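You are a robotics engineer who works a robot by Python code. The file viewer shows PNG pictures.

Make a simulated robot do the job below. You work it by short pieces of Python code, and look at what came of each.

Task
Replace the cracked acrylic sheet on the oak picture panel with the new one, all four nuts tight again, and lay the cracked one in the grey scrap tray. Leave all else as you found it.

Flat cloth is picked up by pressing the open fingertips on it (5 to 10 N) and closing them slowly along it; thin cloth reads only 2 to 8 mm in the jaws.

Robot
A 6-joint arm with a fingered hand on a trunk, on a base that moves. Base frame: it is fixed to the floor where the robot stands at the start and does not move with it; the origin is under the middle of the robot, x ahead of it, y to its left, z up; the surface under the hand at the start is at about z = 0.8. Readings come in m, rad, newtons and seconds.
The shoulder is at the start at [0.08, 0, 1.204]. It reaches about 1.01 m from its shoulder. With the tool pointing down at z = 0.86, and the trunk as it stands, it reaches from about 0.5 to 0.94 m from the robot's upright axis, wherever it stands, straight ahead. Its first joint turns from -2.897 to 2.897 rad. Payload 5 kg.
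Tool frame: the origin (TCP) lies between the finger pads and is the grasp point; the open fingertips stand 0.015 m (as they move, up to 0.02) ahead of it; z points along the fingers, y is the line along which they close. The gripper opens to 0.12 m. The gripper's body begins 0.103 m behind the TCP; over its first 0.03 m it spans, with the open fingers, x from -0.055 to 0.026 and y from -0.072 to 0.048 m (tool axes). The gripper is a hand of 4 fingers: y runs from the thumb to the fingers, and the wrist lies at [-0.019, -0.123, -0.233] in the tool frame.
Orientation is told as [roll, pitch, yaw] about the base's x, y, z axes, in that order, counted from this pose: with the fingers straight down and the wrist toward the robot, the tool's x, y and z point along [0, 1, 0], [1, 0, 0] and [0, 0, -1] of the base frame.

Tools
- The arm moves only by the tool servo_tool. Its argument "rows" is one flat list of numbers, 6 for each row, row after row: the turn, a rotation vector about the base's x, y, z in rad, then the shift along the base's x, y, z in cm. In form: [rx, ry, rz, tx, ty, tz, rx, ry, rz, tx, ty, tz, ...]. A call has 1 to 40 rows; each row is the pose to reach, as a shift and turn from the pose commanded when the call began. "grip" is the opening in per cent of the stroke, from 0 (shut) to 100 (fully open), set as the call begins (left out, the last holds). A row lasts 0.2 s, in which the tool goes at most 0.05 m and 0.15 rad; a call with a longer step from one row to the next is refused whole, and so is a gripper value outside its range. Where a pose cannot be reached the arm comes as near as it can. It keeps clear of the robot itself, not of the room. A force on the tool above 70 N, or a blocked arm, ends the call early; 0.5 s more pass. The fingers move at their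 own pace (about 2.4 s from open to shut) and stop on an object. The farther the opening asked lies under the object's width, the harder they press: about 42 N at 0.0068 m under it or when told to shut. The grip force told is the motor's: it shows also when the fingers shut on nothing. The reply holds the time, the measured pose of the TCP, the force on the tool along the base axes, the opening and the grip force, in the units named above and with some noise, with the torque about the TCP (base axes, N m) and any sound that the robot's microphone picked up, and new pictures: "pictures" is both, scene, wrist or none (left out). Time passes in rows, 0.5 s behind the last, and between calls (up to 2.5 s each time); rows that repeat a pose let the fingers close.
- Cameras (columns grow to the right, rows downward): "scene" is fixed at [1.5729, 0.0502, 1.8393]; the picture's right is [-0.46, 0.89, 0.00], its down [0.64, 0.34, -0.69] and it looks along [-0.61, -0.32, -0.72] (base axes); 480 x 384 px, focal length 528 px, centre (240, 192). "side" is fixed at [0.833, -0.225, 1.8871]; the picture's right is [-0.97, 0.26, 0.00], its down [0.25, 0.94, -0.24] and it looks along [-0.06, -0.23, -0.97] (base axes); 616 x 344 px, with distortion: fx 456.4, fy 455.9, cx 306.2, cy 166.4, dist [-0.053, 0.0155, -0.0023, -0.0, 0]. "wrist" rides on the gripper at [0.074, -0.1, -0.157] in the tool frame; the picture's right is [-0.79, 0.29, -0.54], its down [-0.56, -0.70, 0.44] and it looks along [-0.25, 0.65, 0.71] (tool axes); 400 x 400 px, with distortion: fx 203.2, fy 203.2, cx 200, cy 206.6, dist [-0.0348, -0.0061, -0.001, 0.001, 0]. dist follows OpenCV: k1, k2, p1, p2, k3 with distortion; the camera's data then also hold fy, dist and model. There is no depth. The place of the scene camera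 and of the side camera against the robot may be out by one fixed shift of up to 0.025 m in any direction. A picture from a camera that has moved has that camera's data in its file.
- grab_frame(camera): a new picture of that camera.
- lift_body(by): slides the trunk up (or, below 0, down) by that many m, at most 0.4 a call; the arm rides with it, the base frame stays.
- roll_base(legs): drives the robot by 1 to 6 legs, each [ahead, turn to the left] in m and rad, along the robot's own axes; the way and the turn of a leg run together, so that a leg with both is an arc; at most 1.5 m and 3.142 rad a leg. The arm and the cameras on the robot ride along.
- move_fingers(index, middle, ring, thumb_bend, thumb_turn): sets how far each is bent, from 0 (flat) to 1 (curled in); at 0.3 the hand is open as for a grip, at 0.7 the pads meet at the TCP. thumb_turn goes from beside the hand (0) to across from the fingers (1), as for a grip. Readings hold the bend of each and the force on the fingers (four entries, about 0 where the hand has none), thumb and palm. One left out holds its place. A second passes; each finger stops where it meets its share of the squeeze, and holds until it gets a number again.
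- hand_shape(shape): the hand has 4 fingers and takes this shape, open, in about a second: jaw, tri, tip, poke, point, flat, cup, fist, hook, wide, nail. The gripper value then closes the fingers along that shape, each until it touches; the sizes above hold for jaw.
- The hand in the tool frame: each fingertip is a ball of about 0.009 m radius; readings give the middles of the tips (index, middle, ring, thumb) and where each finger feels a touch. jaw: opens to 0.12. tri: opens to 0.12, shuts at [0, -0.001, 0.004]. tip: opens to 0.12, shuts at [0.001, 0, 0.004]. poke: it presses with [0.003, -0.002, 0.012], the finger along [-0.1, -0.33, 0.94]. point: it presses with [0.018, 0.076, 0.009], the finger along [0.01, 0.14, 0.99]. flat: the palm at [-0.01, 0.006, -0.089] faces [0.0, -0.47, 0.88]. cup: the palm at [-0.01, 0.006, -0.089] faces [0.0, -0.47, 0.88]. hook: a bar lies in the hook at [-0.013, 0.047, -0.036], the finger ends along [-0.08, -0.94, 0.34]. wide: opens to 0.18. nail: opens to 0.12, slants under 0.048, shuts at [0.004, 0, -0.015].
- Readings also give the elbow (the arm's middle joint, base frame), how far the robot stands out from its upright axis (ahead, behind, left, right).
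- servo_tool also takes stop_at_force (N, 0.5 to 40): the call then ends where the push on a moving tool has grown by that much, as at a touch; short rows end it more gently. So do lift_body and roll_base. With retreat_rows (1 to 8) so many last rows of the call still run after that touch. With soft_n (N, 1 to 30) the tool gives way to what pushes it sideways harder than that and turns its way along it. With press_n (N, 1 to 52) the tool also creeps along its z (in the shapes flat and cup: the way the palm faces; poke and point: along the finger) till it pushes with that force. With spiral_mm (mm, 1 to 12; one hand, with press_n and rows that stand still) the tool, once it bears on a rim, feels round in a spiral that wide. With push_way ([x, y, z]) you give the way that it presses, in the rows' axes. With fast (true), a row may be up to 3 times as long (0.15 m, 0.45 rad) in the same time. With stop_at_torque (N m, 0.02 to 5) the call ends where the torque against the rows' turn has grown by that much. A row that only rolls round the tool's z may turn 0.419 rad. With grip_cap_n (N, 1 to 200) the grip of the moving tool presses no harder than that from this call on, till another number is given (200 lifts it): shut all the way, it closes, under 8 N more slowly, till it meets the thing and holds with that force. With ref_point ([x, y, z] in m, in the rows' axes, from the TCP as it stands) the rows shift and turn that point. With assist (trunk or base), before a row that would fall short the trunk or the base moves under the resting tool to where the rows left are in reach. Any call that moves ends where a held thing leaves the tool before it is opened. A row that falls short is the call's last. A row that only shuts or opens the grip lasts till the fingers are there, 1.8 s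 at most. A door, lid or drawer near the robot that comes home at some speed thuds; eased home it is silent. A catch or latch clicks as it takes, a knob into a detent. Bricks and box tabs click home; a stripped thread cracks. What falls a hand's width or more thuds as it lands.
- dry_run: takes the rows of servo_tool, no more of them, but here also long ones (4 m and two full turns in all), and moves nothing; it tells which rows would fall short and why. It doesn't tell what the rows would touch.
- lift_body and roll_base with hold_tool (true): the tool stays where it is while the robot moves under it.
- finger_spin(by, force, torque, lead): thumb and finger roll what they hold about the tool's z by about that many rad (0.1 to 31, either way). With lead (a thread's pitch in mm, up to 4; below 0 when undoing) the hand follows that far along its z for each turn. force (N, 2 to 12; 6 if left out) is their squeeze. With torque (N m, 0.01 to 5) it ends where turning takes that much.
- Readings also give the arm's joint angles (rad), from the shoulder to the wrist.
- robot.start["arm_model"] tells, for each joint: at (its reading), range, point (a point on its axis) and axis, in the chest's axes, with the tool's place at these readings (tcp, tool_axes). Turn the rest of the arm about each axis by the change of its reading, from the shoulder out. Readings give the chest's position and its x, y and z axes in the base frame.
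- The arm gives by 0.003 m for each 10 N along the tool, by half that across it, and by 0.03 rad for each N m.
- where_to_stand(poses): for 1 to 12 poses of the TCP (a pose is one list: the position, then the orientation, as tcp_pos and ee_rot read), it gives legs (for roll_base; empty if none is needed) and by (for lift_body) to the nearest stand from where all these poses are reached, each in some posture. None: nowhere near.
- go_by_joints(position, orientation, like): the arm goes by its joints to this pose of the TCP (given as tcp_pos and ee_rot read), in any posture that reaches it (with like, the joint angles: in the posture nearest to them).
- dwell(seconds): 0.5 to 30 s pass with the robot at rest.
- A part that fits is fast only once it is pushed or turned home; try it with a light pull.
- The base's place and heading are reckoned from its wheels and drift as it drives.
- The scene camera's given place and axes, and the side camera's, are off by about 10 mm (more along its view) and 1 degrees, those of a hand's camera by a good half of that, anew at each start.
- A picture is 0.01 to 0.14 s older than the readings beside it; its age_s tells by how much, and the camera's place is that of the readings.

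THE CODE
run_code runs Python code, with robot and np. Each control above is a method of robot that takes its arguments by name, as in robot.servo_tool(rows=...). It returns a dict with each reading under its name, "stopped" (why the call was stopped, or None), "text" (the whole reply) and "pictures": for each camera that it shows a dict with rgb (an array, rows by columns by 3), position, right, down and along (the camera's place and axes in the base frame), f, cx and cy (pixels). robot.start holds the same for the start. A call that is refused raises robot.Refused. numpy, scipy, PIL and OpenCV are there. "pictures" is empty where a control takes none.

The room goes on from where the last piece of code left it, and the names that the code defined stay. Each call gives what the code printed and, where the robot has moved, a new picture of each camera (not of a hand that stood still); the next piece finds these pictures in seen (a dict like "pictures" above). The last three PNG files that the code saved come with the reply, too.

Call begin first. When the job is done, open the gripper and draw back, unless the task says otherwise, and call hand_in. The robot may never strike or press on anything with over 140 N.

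Request:
begin()

```text
The code runs in /workdir/runs/start0.
t: 0.0
tcp_pos: [0.7141, 0.0378, 0.996]
ee_rot: [0.0, 0.001, 0.0]
ft_force: [-0.2, -0.5, -0.4]
wrist_torque: [-0.03, -0.03, 0.0]
width: 0.1198
grip_force: 0.0
shape: jaw
bend: [0.3, 0.3, 0.3, 0.3, 0.97]
finger forces: [0.1, 0.1, 0.0, 0.1, 0.0, 0.1]
fingertips: [[0.0084, 0.0679, 0.0033], [-0.0144, 0.0689, 0.0049], [-0.0366, 0.0693, 0.0005], [0.0001, -0.0693, 0.0019]]
joint angles: [-0.037, 0.794, 0.0, 1.861, -0.024, -2.009, 0.019]
elbow: [0.3977, 0.0133, 0.9453]
trunk travel left (down, up): [-0.483, 0.357]
robot x, y, heading: [-0.0005, 0.0013, 0.001]
stands out: [0.805, 0.296, 0.338, 0.338]
chest position: [-0.0009, -0.0007, 1.2043]
chest axes: [[1.0, 0.0, -0.0001], [0.0, 1.0, 0.0], [0.0001, 0.0, 1.0]]
at 0 s; pictures: scene, wrist, side
```

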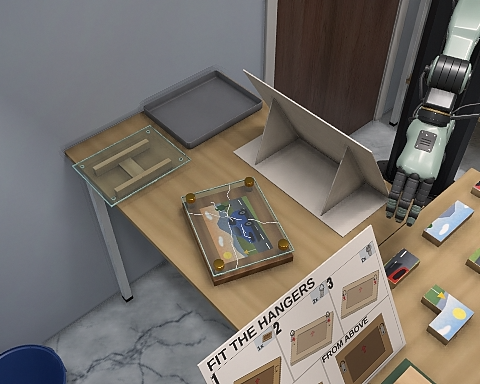

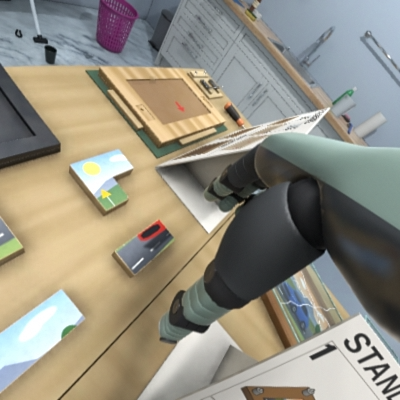

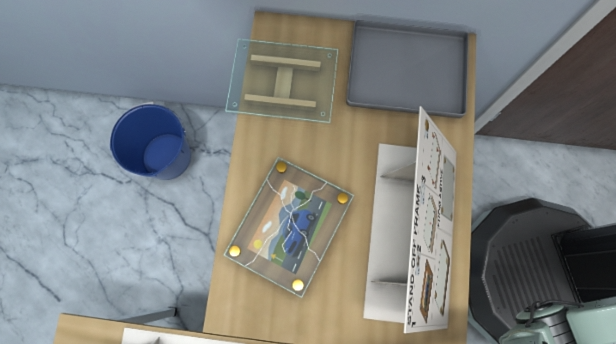

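```python
import cv2, json
from PIL import Image
print(robot.start.keys())
for k,v in robot.start.items():
    if k not in('pictures','text'): print(k,v)
for k,p in robot.start['pictures'].items():
    print(k,{a:b for a,b in p.items() if a!='rgb'})
def save(p,name,s=3,box=None):
    im=p['rgb'] if isinstance(p,dict) else p
    if box: im=im[box[1]:box[3],box[0]:box[2]]
    im=cv2.resize(np.ascontiguousarray(im),None,fx=s,fy=s,interpolation=cv2.INTER_CUBIC)
    Image.fromarray(im).save(name)
P=robot.start['pictures']
save(P['scene'],'scene.png',3);save(P['side'],'side.png',3);save(P['wrist'],'wrist.png',3)
```

```text
dict_keys(['stopped', 'text', 't', 'tcp_pos', 'ee_rot', 'ft_force', 'wrist_torque', 'width', 'grip_force', 'shape', 'bend', 'finger forces', 'fingertips', 'joint angles', 'elbow', 'trunk travel left (down, up)', 'robot x, y, heading', 'stands out', 'chest position', 'chest axes', 'pictures', 'arm_model'])
stopped None
t 0.0
tcp_pos [0.7141, 0.0378, 0.996]
ee_rot [0.0, 0.001, 0.0]
ft_force [-0.2, -0.5, -0.4]
wrist_torque [-0.03, -0.03, 0.0]
width 0.1198
grip_force 0.0
shape jaw
bend [0.3, 0.3, 0.3, 0.3, 0.97]
finger forces [0.1, 0.1, 0.0, 0.1, 0.0, 0.1]
fingertips [[0.0084, 0.0679, 0.0033], [-0.0144, 0.0689, 0.0049], [-0.0366, 0.0693, 0.0005], [0.0001, -0.0693, 0.0019]]
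joint angles [-0.037, 0.794, 0.0, 1.861, -0.024, -2.009, 0.019]
elbow [0.3977, 0.0133, 0.9453]
trunk travel left (down, up) [-0.483, 0.357]
robot x, y, heading [-0.0005, 0.0013, 0.001]
stands out [0.805, 0.296, 0.338, 0.338]
chest position [-0.0009, -0.0007, 1.2043]
chest axes [[1.0, 0.0, -0.0001], [0.0, 1.0, 0.0], [0.0001, 0.0, 1.0]]
arm_model {'at': [-0.03735, 0.79482, 0.0, 1.85982, -0.02478, -2.00922, 0.0192], 'range': [[-2.86234, 2.86234], [-1.15192, 2.16421], [0.0, 0.0], [0.03491, 2.56563], [-2.86234, 2.86234], [-2.00713, 2.00713], [-3.00197, 3.00197]], 'point': [[0.0799, 0.0, 0.1051], [0.0799, 0.0, 0.0001], [0.167, 0.0032, -0.0855], [0.3974, 0.0119, -0.2574], [0.4824, 0.015, -0.1794], [0.5905, 0.0191, 0.0249], [0.6326, 0.0191, -0.031]], 'axis': [[0.0001, 0.0, -1.0], [0.0374, -0.9993, 0.0], [0.0, 0.0, 0.0], [0.0374, -0.9993, 0.0], [0.4675, 0.0175, 0.8838], [0.0155, -0.9998, 0.0116], [0.6018, 0.0, -0.7986]], 'slides': [False, False, False, False, False, False, False], 'tcp': [0.7134, 0.0385, -0.2081], 'tool_axes': [[-0.0001, 1.0, 0.0], [1.0, 0.0001, 0.0], [0.0, 0.0, -1.0]]}
scene {'position': array([1.5729, 0.0502, 1.8393]), 'right': array([-0.4649,  0.8854,  0.    ]), 'down': array([ 0.6404,  0.3362, -0.6906]), 'along': array([-0.6114, -0.321 , -0.7233]), 'f': 527.5, 'cx': 240.0, 'cy': 192.0, 'age_s': 0.113}
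wrist {'position': array([0.6135, 0.1114, 1.1525]), 'right': array([ 0.2888, -0.7894,  0.5417]), 'down': array([-0.7011, -0.5597, -0.4417]), 'along': array([ 0.6519, -0.2523, -0.7151]), 'f': 203.2, 'cx': 200.0, 'cy': 206.6, 'fy': 203.2, 'dist': array([-0.0348, -0.0061, -0.001 ,  0.001 ,  0.    ]), 'model': 'radial', 'age_s': 0.038}
side {'position': array([ 0.833 , -0.225 ,  1.8871]), 'right': array([-0.9656,  0.2601,  0.    ]), 'down': array([ 0.2523,  0.9367, -0.2429]), 'along': array([-0.0632, -0.2345, -0.9701]), 'f': 456.4, 'cx': 306.2, 'cy': 166.4, 'fy': 455.9, 'dist': array([-0.053 ,  0.0155, -0.0023, -0.    ,  0.    ]), 'model': 'radial', 'age_s': 0.065}
at 0 s; pictures: scene.png, side.png, wrist.png
```

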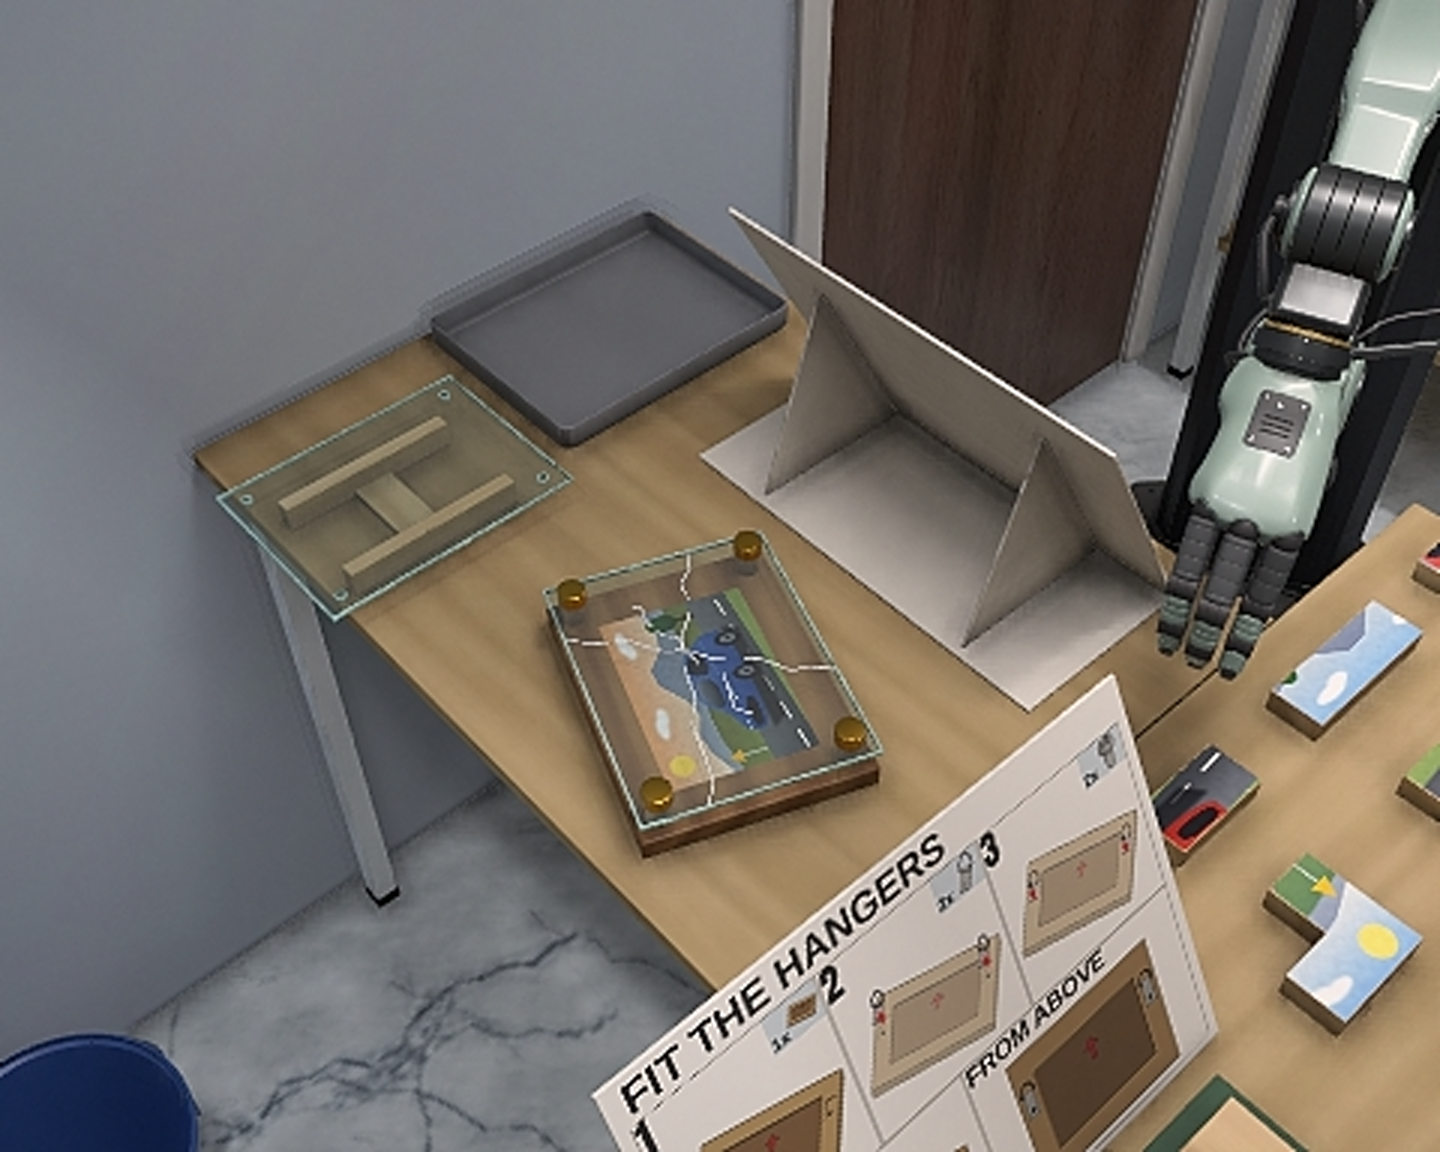

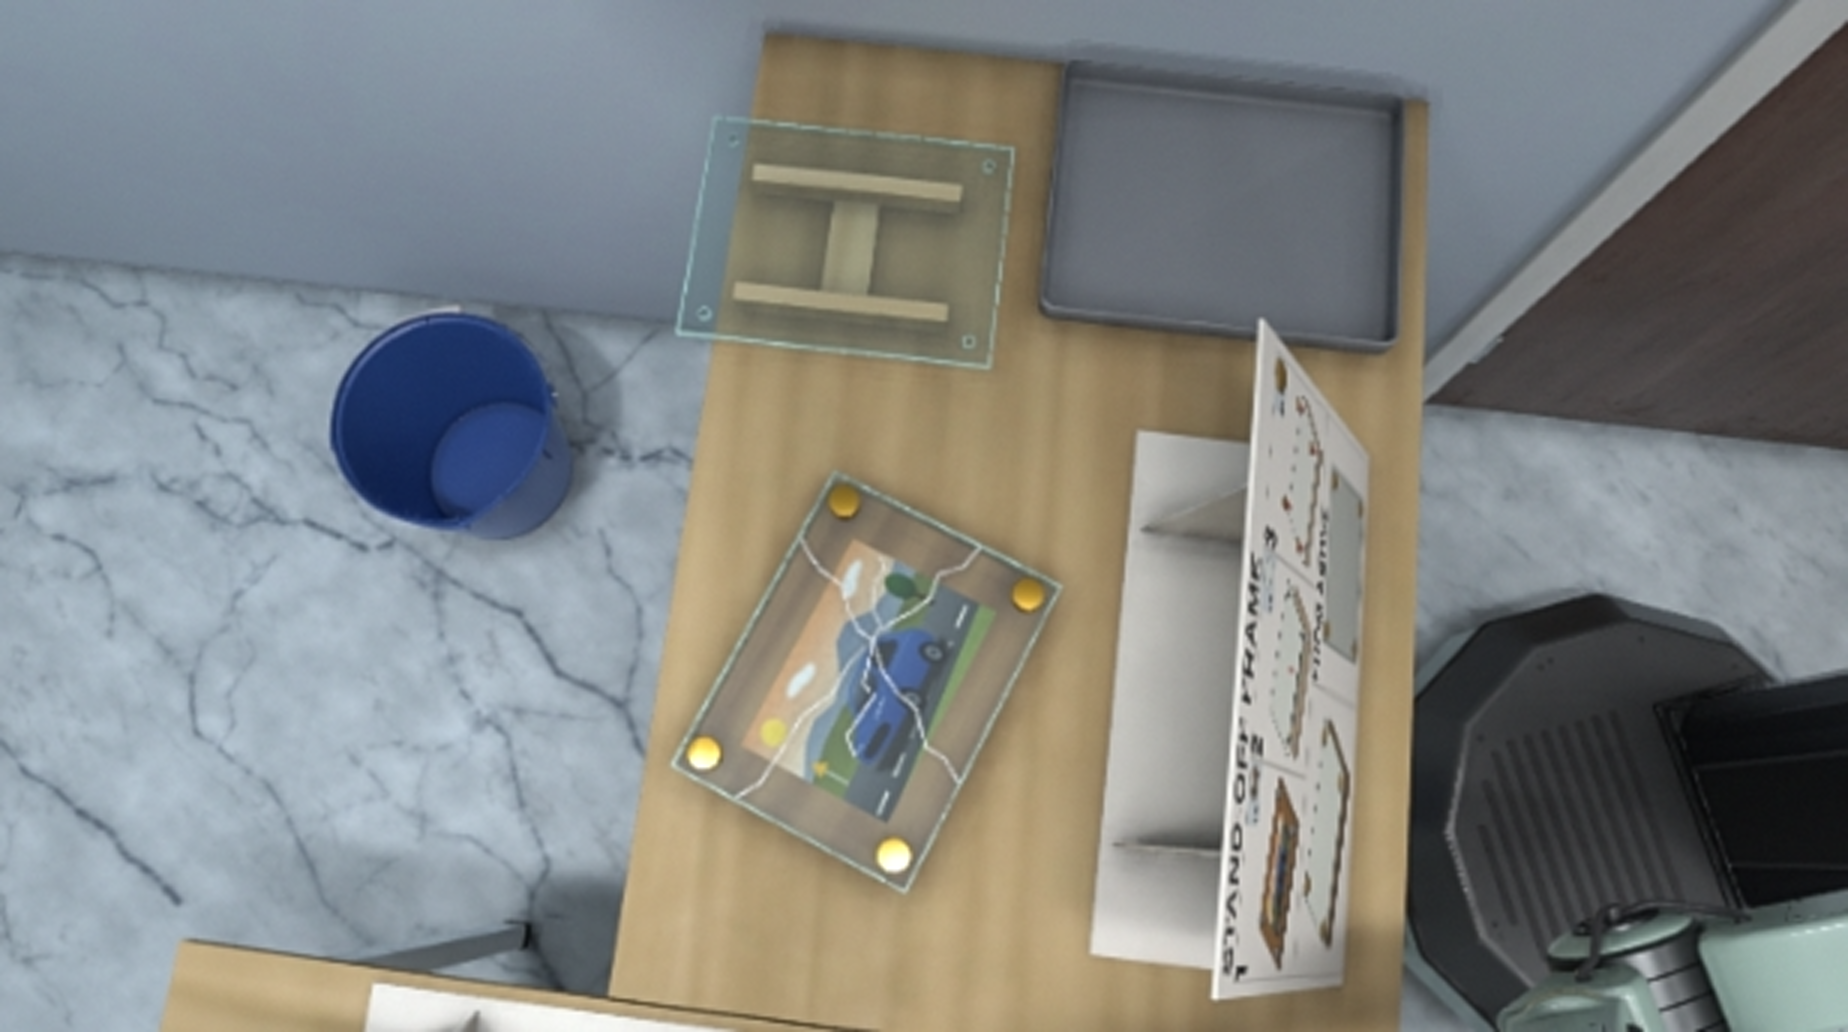

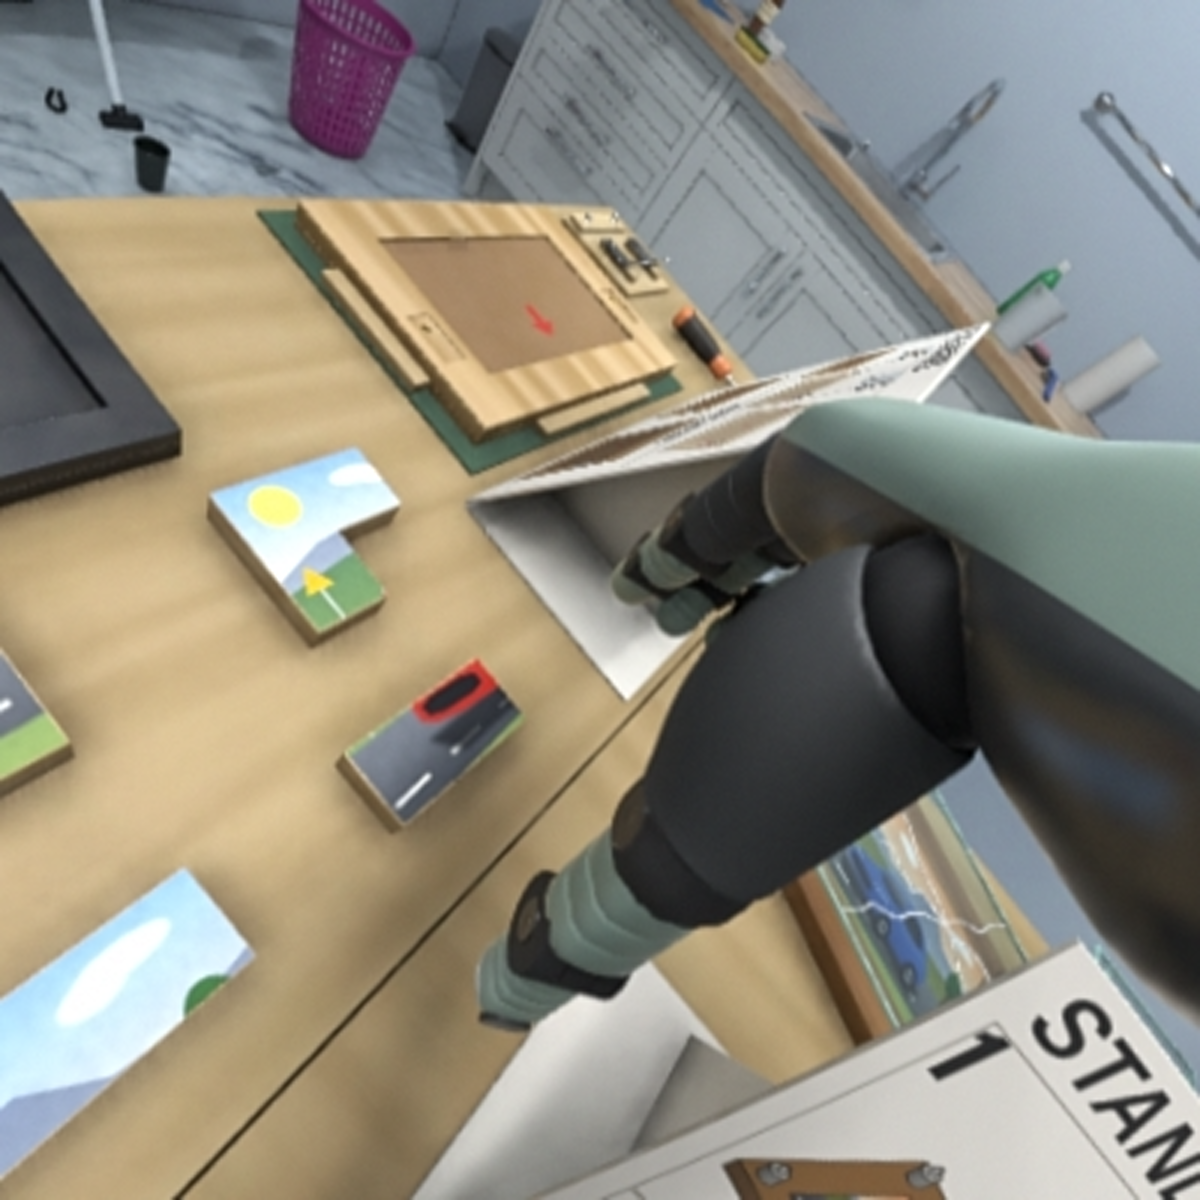

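```python
def ray(p,u,v):
    K=np.array([[p['f'],0,p['cx']],[0,p.get('fy',p['f']),p['cy']],[0,0,1]])
    d=np.array(p.get('dist',np.zeros(5)),float)
    x,y=cv2.undistortPoints(np.array([[[u,v]]],float),K,d)[0,0]
    r=x*np.array(p['right'])+y*np.array(p['down'])+np.array(p['along'])
    return np.array(p['position']),r/np.linalg.norm(r)
def proj(p,X):
    X=np.atleast_2d(np.array(X,float))-np.array(p['position'])
    K=np.array([[p['f'],0,p['cx']],[0,p.get('fy',p['f']),p['cy']],[0,0,1]])
    d=np.array(p.get('dist',np.zeros(5)),float)
    C=np.stack([X@p['right'],X@p['down'],X@p['along']],1)
    return cv2.projectPoints(C,np.zeros(3),np.zeros(3),K,d)[0][:,0]
def tri(rays):
    A=np.zeros((3,3));b=np.zeros(3)
    for o,d in rays:
        M=np.eye(3)-np.outer(d,d);A+=M;b+=M@o
    X=np.linalg.solve(A,b)
    return X,[round(float(np.linalg.norm(np.cross(X-o,d))),4) for o,d in rays]
def onz(p,u,v,z):
    o,d=ray(p,u,v);return o+d*(z-o[2])/d[2]
np.set_printoptions(precision=4,suppress=True,linewidth=150)
pts={'A':((572,594),(843,500)),'B':((748,545),(1028,594)),'C':((850,732),(893,855)),'D':((657,793),(704,752)),
'oA':((545,595),(836,473)),'oB':((760,531),(1061,585)),'oC':((883,753),(905,892)),'oD':((641,828),(673,766)),
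'n1':((218,497),(715,117)),'n2':((449,375),(1014,148)),'n3':((571,481),(990,367)),'n4':((337,617),(677,333)),
'h1':((247,498),(733,140)),'h2':((444,395),(989,166)),'h3':((543,477),(968,342)),'h4':((341,595),(704,314)),
't1':((431,320),(1066,62)),'t2':((648,210),(1402,98)),'t3':((788,305),(1394,347)),'t4':((568,432),(1041,310)),
'cardtop1':((730,209),(1261,318)),'cardtop2':((1115,455),(1214,997)),'cb1':((701,455),(1138,432)),'cb2':((1031,709),(1092,953)),
'tablecorner':((194,453),(766,33))}
W={}
for k,(a,b) in pts.items():
    X,e=tri([ray(P['scene'],a[0]/3-.33,a[1]/3-.33),ray(P['side'],b[0]/3-.33,b[1]/3-.33)]);W[k]=X
    print(k,X,e)
for a,b in ['AB','BC','CD','DA']: print(a,b,np.linalg.norm(W[a]-W[b]))
for a,b in [('h1','h2'),('h2','h3'),('n1','n2'),('n2','n3'),('t1','t2'),('t2','t3')]: print(a,b,np.linalg.norm(W[a]-W[b]))
print('table near edge',onz(P['side'],1428/3,100/3,.8),onz(P['side'],1400/3,1020/3,.8),'far',onz(P['side'],610/3,995/3,.8))
```

```text
A [ 0.8228 -0.4872  0.8616] [0.0012, 0.0012]
B [ 0.7062 -0.3791  0.8668] [0.0006, 0.0006]
C [ 0.8532 -0.2177  0.8675] [0.0028, 0.0028]
D [ 0.9693 -0.3252  0.8611] [0.0035, 0.0035]
oA [ 0.8229 -0.5146  0.8465] [0.0004, 0.0004]
oB [ 0.6792 -0.3806  0.8594] [0.0003, 0.0003]
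oC [ 0.8517 -0.1897  0.8561] [0.003, 0.003]
oD [ 0.996  -0.3232  0.8502] [0.0024, 0.0024]
n1 [ 0.8461 -0.8555  0.8306] [0.0015, 0.0015]
n2 [ 0.6092 -0.7568  0.8411] [0.0035, 0.0035]
n3 [ 0.6811 -0.5733  0.8372] [0.0019, 0.0019]
n4 [ 0.9191 -0.666   0.8351] [0.0012, 0.0012]
h1 [ 0.8361 -0.829   0.8326] [0.0017, 0.0017]
h2 [ 0.6332 -0.7475  0.8371] [0.0029, 0.0029]
h3 [ 0.6931 -0.5965  0.8422] [0.0014, 0.0014]
h4 [ 0.8947 -0.6791  0.8324] [0.0003, 0.0003]
t1 [ 0.5428 -0.8248  0.8401] [0.0036, 0.0036]
t2 [ 0.2808 -0.7131  0.8542] [0.0056, 0.0056]
t3 [ 0.3656 -0.5014  0.8553] [0.004, 0.004]
t4 [ 0.6283 -0.6084  0.8422] [0.002, 0.002]
cardtop1 [ 0.5418 -0.4805  1.079 ] [0.0018, 0.0018]
cardtop2 [ 0.6946 -0.0956  1.0801] [0.0028, 0.0028]
cb1 [ 0.5774 -0.4928  0.821 ] [0.0012, 0.0012]
cb2 [ 0.729  -0.1087  0.822 ] [0.0036, 0.0036]
tablecorner [ 0.7835 -0.9472  0.7967] [0.0024, 0.0024]
A B 0.15913895776376352
B C 0.21825431100234285
C D 0.1583935814673737
D A 0.21843746327942726
h1 h2 0.21874383550942017
h2 h3 0.16254166842638135
n1 n2 0.2569208049119388
n2 n3 0.19712534109129523
t1 t2 0.2851406086501422
t2 t3 0.22806628782756358
table near edge [ 0.2278 -0.7239  0.8   ] [0.5161 0.001  0.8   ] far [ 1.089  -0.1737  0.8   ]
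at 0 s; pictures: none, as the robot has not moved
```

```python
from scipy.spatial.transform import Rotation as Rot
from scipy.optimize import least_squares
AM=robot.start['arm_model']
q0=np.array(AM['at']);JP=np.array(AM['point']);JA=np.array(AM['axis']);RNG=np.array(AM['range'])
R0=np.array([[0,1,0],[1,0,0],[0,0,-1.]])  # columns: tool axes
def fk(q,full=False):
    R=np.eye(3);t=np.zeros(3);pts=[];Rs=[]
    for i in range(7):
        pts.append(R@JP[i]+t)
        if i!=2:
            Ri=Rot.from_rotvec(JA[i]/np.linalg.norm(JA[i])*(q[i]-q0[i])).as_matrix()
            t=t+R@(JP[i]-Ri@JP[i]);R=R@Ri
        Rs.append((R.copy(),t.copy()))
    p=R@np.array(AM['tcp'])+t;Rt=R@np.array(AM['tool_axes']).T
    return (p,Rt,np.array(pts),Rs) if full else (p,Rt)
def e2R(e): return Rot.from_euler('xyz',e).as_matrix()@R0
def R2e(R): return Rot.from_matrix(R@R0.T).as_euler('xyz')
nn=np.array([0.929,-0.370,0]);nn/=np.linalg.norm(nn);tt=np.array([-nn[1],nn[0],0])
def nt(X): X=np.array(X);return np.array([X@nn,X@tt,X[2]])
def xy(n,t,z=0): return n*nn+t*tt+np.array([0,0,z])
for k in W: print(k,nt(W[k]))
S=P['side'];C=P['scene']
for name,(u,v),z in [('wall',(0,255),0),('wall',(680,325),0),('wall',(1430,405),0),('wall',(1848,450),0),('bucket bottom',(500,470),0),('bucket top',(443,420),.27),('tab2 corner',(183,940),.8),('tab2',(880,1030),.8),('leg',(525,935),0),('base',(1410,800),.2),('base',(1600,595),.2)]:
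    X=onz(S,u/3,v/3,z);print(name,X,nt(X))
for name,(u,v),z in [('tab2 corner',(1418,505),.8),('seam',(1230,670),.8),('leg',(382,903),0),('leg?',(1180,372),0),('door',(1125,362),0),('card2',(1114,676),1.08),('card2',(593,1095),1.08),('near corner',(1170,550),.8)]:
    X=onz(C,u/3,v/3,z);print(name,X,nt(X))
save(C,'a.png',8,(170,165,305,295));save(C,'b.png',8,(60,115,200,215));save(S,'c.png',6,(390,100,470,340))
```

```text
A [ 0.9447 -0.1482  0.8616]
B [ 0.7964 -0.0908  0.8668]
C [0.8732 0.1135 0.8675]
D [1.0209 0.0565 0.8611]
oA [ 0.9549 -0.1736  0.8465]
oB [ 0.7718 -0.1023  0.8594]
oC [0.8614 0.1389 0.8561]
oD [1.0449 0.0683 0.8502]
n1 [ 1.1026 -0.4817  0.8306]
n2 [ 0.8459 -0.4777  0.8411]
n3 [ 0.8449 -0.2806  0.8372]
n4 [ 1.1003 -0.2787  0.8351]
h1 [ 1.0835 -0.4608  0.8326]
h2 [ 0.8648 -0.4602  0.8371]
h3 [ 0.8646 -0.2977  0.8422]
h4 [ 1.0824 -0.2998  0.8324]
t1 [ 0.8094 -0.5655  0.8401]
t2 [ 0.5247 -0.5586  0.8542]
t3 [ 0.5252 -0.3305  0.8553]
t4 [ 0.8088 -0.3327  0.8422]
cardtop1 [ 0.6811 -0.2459  1.079 ]
cardtop2 [0.6807 0.1682 1.0801]
cb1 [ 0.7188 -0.2442  0.821 ]
cb2 [0.7175 0.1687 0.822 ]
tablecorner [ 1.0784 -0.5901  0.7967]
wall [ 1.9607 -1.4126  0.    ] [ 2.3442 -0.5869  0.    ]
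wall [ 0.9801 -1.0274  0.    ] [ 1.2907 -0.5919  0.    ]
wall [-0.0456 -0.6235  0.    ] [ 0.1883 -0.5961  0.    ]
wall [-0.6239 -0.3965  0.    ] [-0.4329 -0.5992  0.    ]
bucket bottom [ 1.279  -0.8788  0.    ] [ 1.5134 -0.3431  0.    ]
bucket top [ 1.2722 -0.8673  0.27  ] [ 1.5028 -0.335   0.27  ]
tab2 corner [ 1.402  -0.2954  0.8   ] [1.4118 0.2443 0.8   ]
tab2 [ 0.8975 -0.0969  0.8   ] [0.8697 0.242  0.8   ]
leg [ 1.3709 -0.2393  0.    ] [1.3621 0.285  0.    ]
base [ 0.2447 -0.1125  0.2   ] [ 0.269  -0.0139  0.2   ]
base [-0.076 -0.287  0.2  ] [ 0.0356 -0.2948  0.2   ]
tab2 corner [0.3041 0.1319 0.8   ] [0.2337 0.2351 0.8   ]
seam [0.5895 0.0289 0.8   ] [0.537 0.245 0.8  ]
leg [ 0.7663 -0.8857  0.    ] [ 1.0396 -0.5393  0.    ]
leg? [-0.8313 -0.26   -0.    ] [-0.6761 -0.5492 -0.    ]
door [-0.8126 -0.3582 -0.    ] [-0.6224 -0.6335 -0.    ]
card2 [ 0.8931 -0.0283  1.08  ] [0.8402 0.3041 1.08  ]
card2 [ 1.2819 -0.1751  1.08  ] [1.2557 0.3116 1.08  ]
near corner [ 0.472  -0.0589  0.8   ] [0.4603 0.1199 0.8   ]
at 0 s; pictures: a.png, b.png, c.png
```

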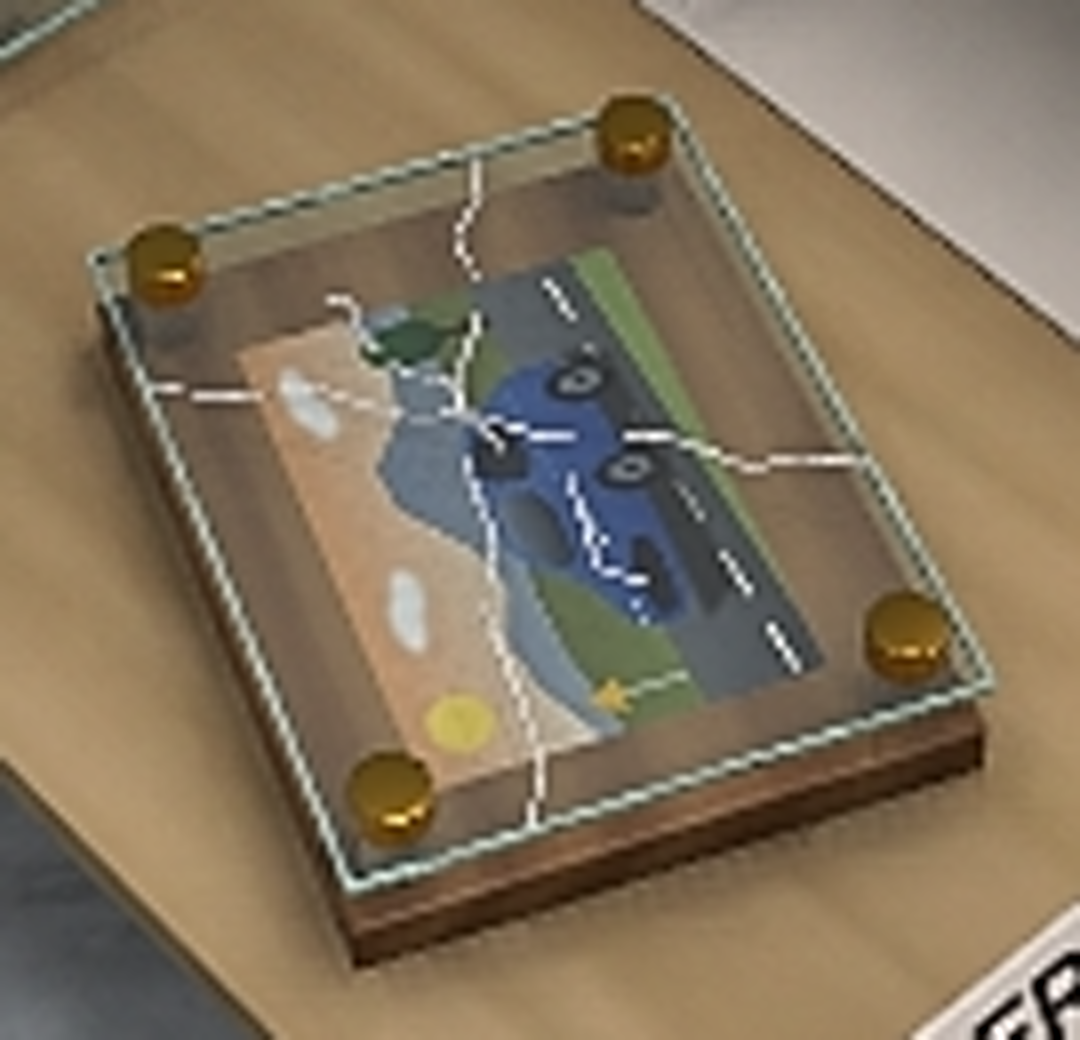

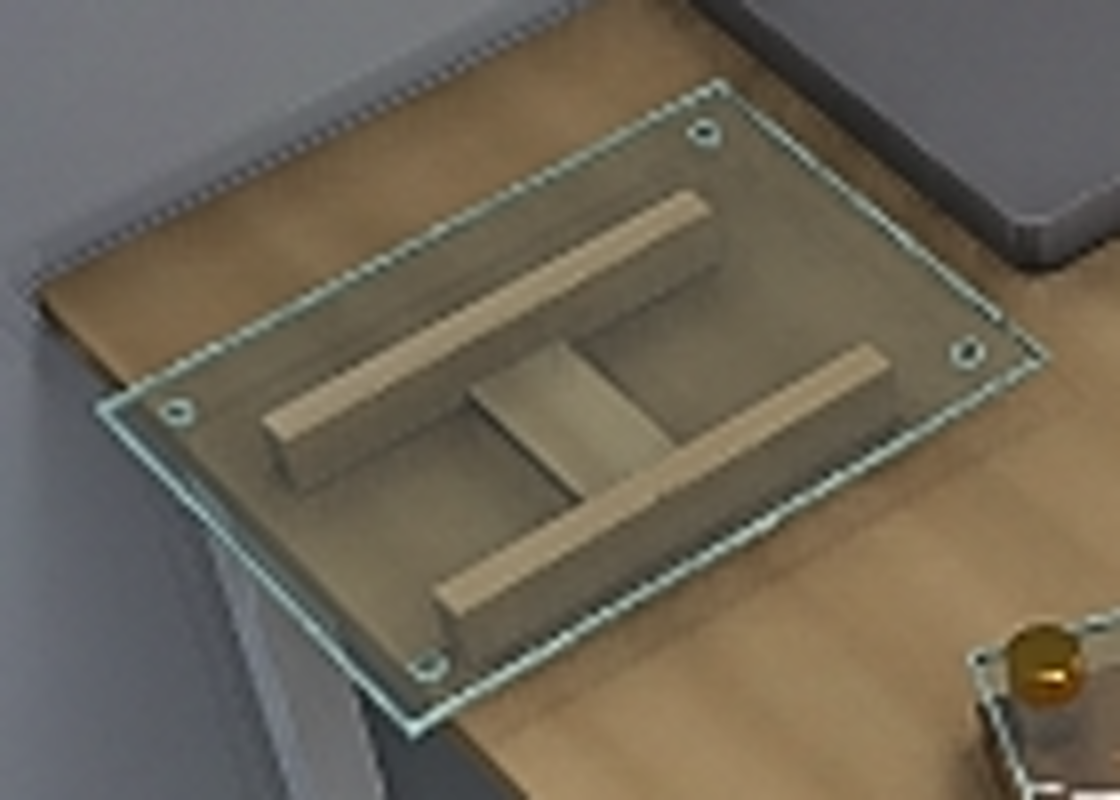

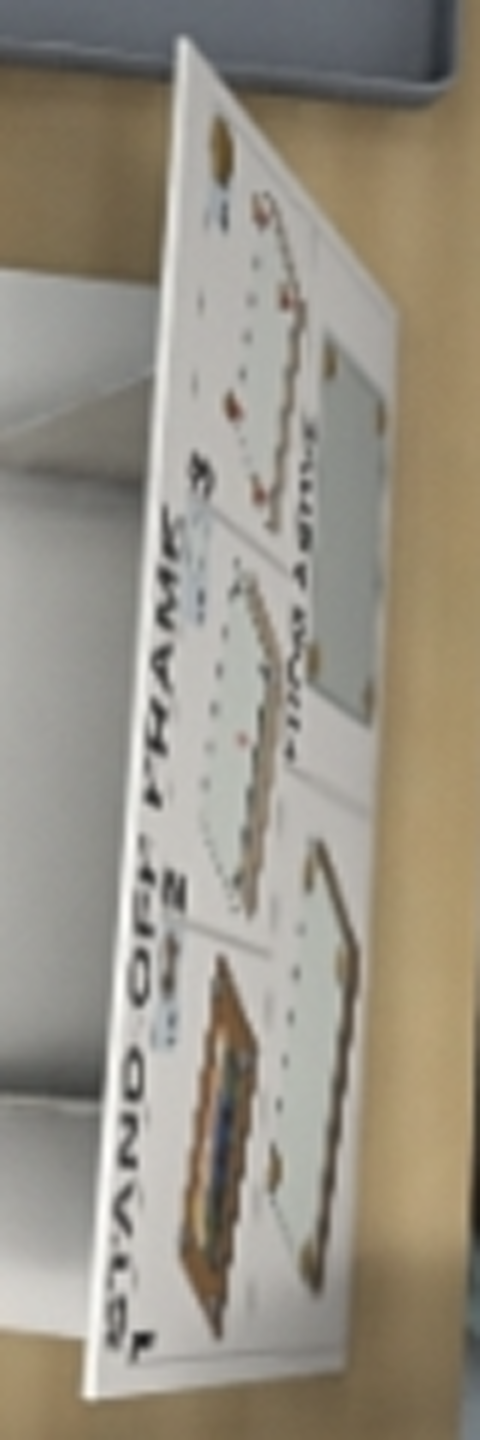

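```python
def show(r,keys=('t','stopped','tcp_pos','ee_rot','ft_force','wrist_torque','width','grip_force','bend','finger forces','fingertips','joint angles','elbow','robot x, y, heading','chest position')):
    print({k:r.get(k) for k in keys})
r=robot.lift_body(by=0.3);print(r['text'])
FT={}
for b in [0.3,0.2,0.1,0.0]:
    r=robot.move_fingers(index=b,middle=b,ring=b,thumb_bend=b,thumb_turn=1.0)
    r=robot.dwell(seconds=0.5)
    print(b,r['bend'],r['fingertips'],r['width']);FT[b]=r['fingertips']
```

```text
t: 4.3
tcp_pos: [0.7138, 0.0389, 1.2939]
ee_rot: [0.0, 0.001, 0.0]
ft_force: [-0.1, 0.6, 0.7]
wrist_torque: [-0.01, 0.01, -0.02]
width: 0.1198
grip_force: 0.1
shape: jaw
bend: [0.3, 0.3, 0.3, 0.3, 0.97]
finger forces: [0.0, 0.0, 0.0, 0.1, 0.0, 0.0]
fingertips: [[0.0084, 0.0679, 0.0033], [-0.0144, 0.0689, 0.0049], [-0.0366, 0.0693, 0.0005], [0.0001, -0.0693, 0.0019]]
joint angles: [-0.038, 0.794, 0.0, 1.859, -0.024, -2.007, 0.019]
elbow: [0.3979, 0.013, 1.2463]
trunk travel left (down, up): [-0.783, 0.057]
robot x, y, heading: [-0.0005, 0.0013, 0.001]
stands out: [0.806, 0.296, 0.338, 0.338]
chest position: [0.0005, 0.0003, 1.5033]
chest axes: [[1.0, 0.0, -0.0002], [0.0, 1.0, 0.0], [0.0002, 0.0, 1.0]]
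0.3 [0.3, 0.3, 0.3, 0.3, 0.97] [[0.0084, 0.0679, 0.0033], [-0.0144, 0.0689, 0.0049], [-0.0366, 0.0693, 0.0005], [0.0001, -0.0693, 0.0019]] 0.1231
0.2 [0.2, 0.2, 0.2, 0.15, 0.99] [[0.0094, 0.0858, -0.0041], [-0.0138, 0.0896, 0.0006], [-0.0373, 0.0868, -0.0061], [0.0011, -0.0795, -0.0013]] 0.1505
0.1 [0.1, 0.1, 0.1, 0.17, 0.97] [[0.0118, 0.0997, -0.0136], [-0.0131, 0.1102, -0.0092], [-0.0396, 0.1034, -0.0163], [0.0007, -0.0876, -0.0048]] 0.1734
0.0 [0.0, 0.0, 0.0, 0.06, 0.98] [[0.0152, 0.1146, -0.0286], [-0.0145, 0.1269, -0.0227], [-0.0424, 0.1169, -0.0286], [0.0015, -0.0935, -0.0087]] 0.1951
at 10 s; pictures: scene, wrist, side
```

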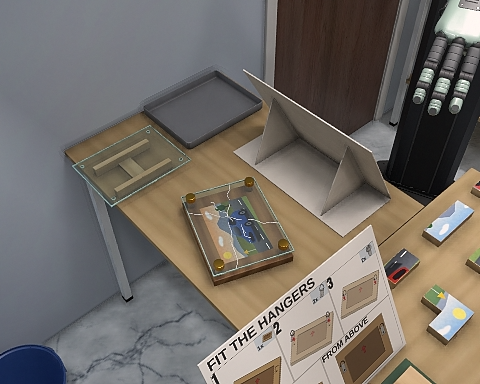

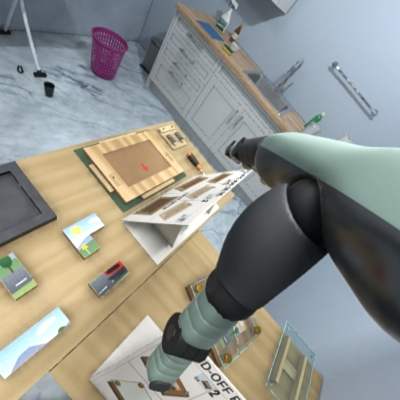

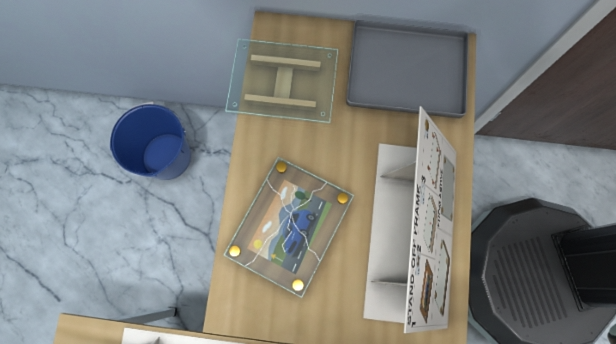

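```python
r=robot.dwell(seconds=1);print('flat0',r['bend'],r['fingertips'],r['width'])
r=robot.hand_shape(shape='wide');r=robot.dwell(seconds=1);print('wide',r['bend'],r['fingertips'],r['width'])
im1=robot.grab_frame(camera='wrist');print(im1.keys())
r=robot.move_fingers(index=0,middle=0,ring=0);r=robot.dwell(seconds=1);print('wide+0',r['bend'],r['fingertips'],r['width'])
r=robot.move_fingers(thumb_bend=0);r=robot.dwell(seconds=1);print('wide+0+t0',r['bend'],r['fingertips'],r['width'])
for tu in [0.8,0.6,0.4,0.2,0.0]:
    r=robot.move_fingers(thumb_turn=tu);r=robot.dwell(seconds=0.5);print('turn',tu,r['bend'],r['fingertips'],r['width'])
```

```text
flat0 [0.0, 0.0, 0.0, 0.06, 0.98] [[0.0152, 0.1146, -0.0286], [-0.0145, 0.1269, -0.0227], [-0.0424, 0.1169, -0.0286], [0.0015, -0.0935, -0.0087]] 0.1951
wide [0.14, 0.16, 0.12, 0.0, 1.0] [[0.0078, 0.0991, -0.0185], [-0.014, 0.099, -0.0176], [-0.0356, 0.0999, -0.0228], [0.0008, -0.0989, -0.019]] 0.1796
dict_keys(['stopped', 'text', 'taken', 'pictures'])
wide+0 [0.0, 0.01, 0.0, 0.0, 1.0] [[0.0148, 0.1156, -0.0303], [-0.0146, 0.1262, -0.0233], [-0.0413, 0.1161, -0.0284], [-0.0008, -0.1012, -0.0191]] 0.2015
wide+0+t0 [0.0, 0.0, 0.0, 0.01, 1.0] [[0.0148, 0.1156, -0.0303], [-0.0139, 0.1265, -0.0228], [-0.0413, 0.1161, -0.0284], [-0.0225, -0.0891, -0.0115]] 0.1939
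turn 0.8 [0.0, 0.0, 0.0, 0.03, 0.76] [[0.0148, 0.1156, -0.0303], [-0.0139, 0.1265, -0.0228], [-0.0413, 0.1161, -0.0284], [0.0385, -0.0943, -0.0132]] 0.1963
turn 0.6 [0.0, 0.0, 0.0, 0.02, 0.57] [[0.0148, 0.1156, -0.0303], [-0.0139, 0.1265, -0.0228], [-0.0413, 0.1161, -0.0284], [0.0713, -0.0912, -0.0276]] 0.1987
turn 0.4 [0.0, 0.0, 0.0, 0.01, 0.38] [[0.0148, 0.1156, -0.0303], [-0.0139, 0.1265, -0.0228], [-0.0413, 0.1161, -0.0284], [0.0992, -0.0826, -0.0489]] 0.2011
turn 0.2 [0.0, 0.0, 0.0, 0.0, 0.23] [[0.0148, 0.1156, -0.0303], [-0.0139, 0.1265, -0.0228], [-0.0413, 0.1161, -0.0284], [0.1181, -0.0714, -0.0759]] 0.2029
turn 0.0 [0.0, 0.0, 0.0, 0.0, 0.03] [[0.0148, 0.1156, -0.0303], [-0.0139, 0.1265, -0.0228], [-0.0413, 0.1161, -0.0284], [0.128, -0.0557, -0.1089]] 0.2045
at 25 s; pictures: scene, wrist, side
```

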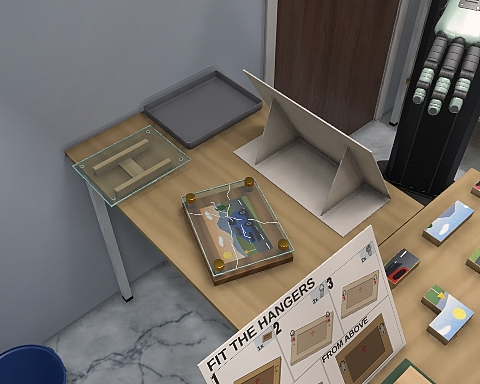

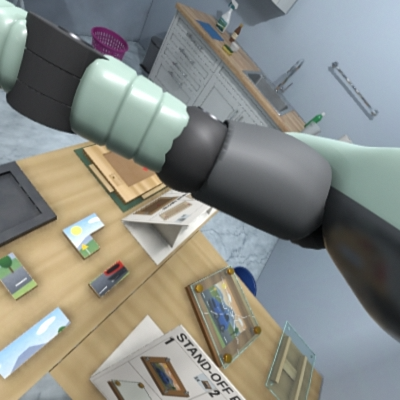

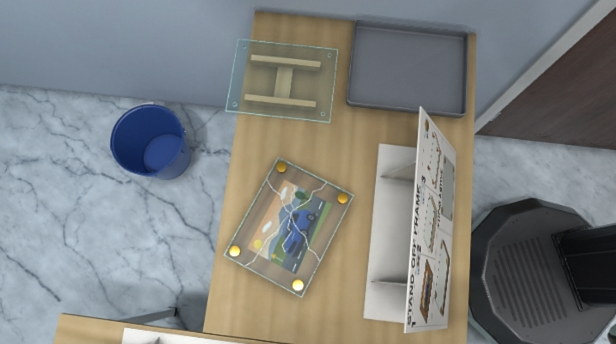

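```python
save(seen['wrist'],'a.png',5,(80,230,340,400))
LOG=[]
ST={'last':r}
def cur(): 
    r=ST['last'];return np.array(r['tcp_pos']),e2R(r['ee_rot'])
def keep(r):
    ST['last']=r;LOG.append({k:v for k,v in r.items() if k!='pictures'});return r
# check fk
r=ST['last'];p,R=fk(np.array(r['joint angles']));print(p+np.array(r['chest position']),r['tcp_pos'],R2e(R),r['ee_rot'])
print(fk(np.array(r['joint angles']),True)[2]+np.array(r['chest position']))
print(robot.start['text'][-600:])
import inspect
print([m for m in dir(robot) if not m.startswith('_')])
```

```text
[0.7131 0.0387 1.2949] [0.713, 0.0389, 1.2951] [0.0002 0.0014 0.0006] [0.0, 0.001, 0.0]
[[0.0802 0.0003 1.6085]
 [0.0802 0.0003 1.5035]
 [0.1672 0.0035 1.4178]
 [0.3975 0.0121 1.2457]
 [0.4825 0.0152 1.3238]
 [0.5905 0.0192 1.5281]
 [0.6325 0.0192 1.4721]]
.03, -0.03, 0.0]
width: 0.1198
grip_force: 0.0
shape: jaw
bend: [0.3, 0.3, 0.3, 0.3, 0.97]
finger forces: [0.1, 0.1, 0.0, 0.1, 0.0, 0.1]
fingertips: [[0.0084, 0.0679, 0.0033], [-0.0144, 0.0689, 0.0049], [-0.0366, 0.0693, 0.0005], [0.0001, -0.0693, 0.0019]]
joint angles: [-0.037, 0.794, 0.0, 1.861, -0.024, -2.009, 0.019]
elbow: [0.3977, 0.0133, 0.9453]
trunk travel left (down, up): [-0.483, 0.357]
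robot x, y, heading: [-0.0005, 0.0013, 0.001]
stands out: [0.805, 0.296, 0.338, 0.338]
chest position: [-0.0009, -0.0007, 1.2043]
chest axes: [[1.0, 0.0, -0.0001], [0.0, 1.0, 0.0], [0.0001, 0.0, 1.0]]
['Refused', 'start']
at 25 s; pictures: a.png
```

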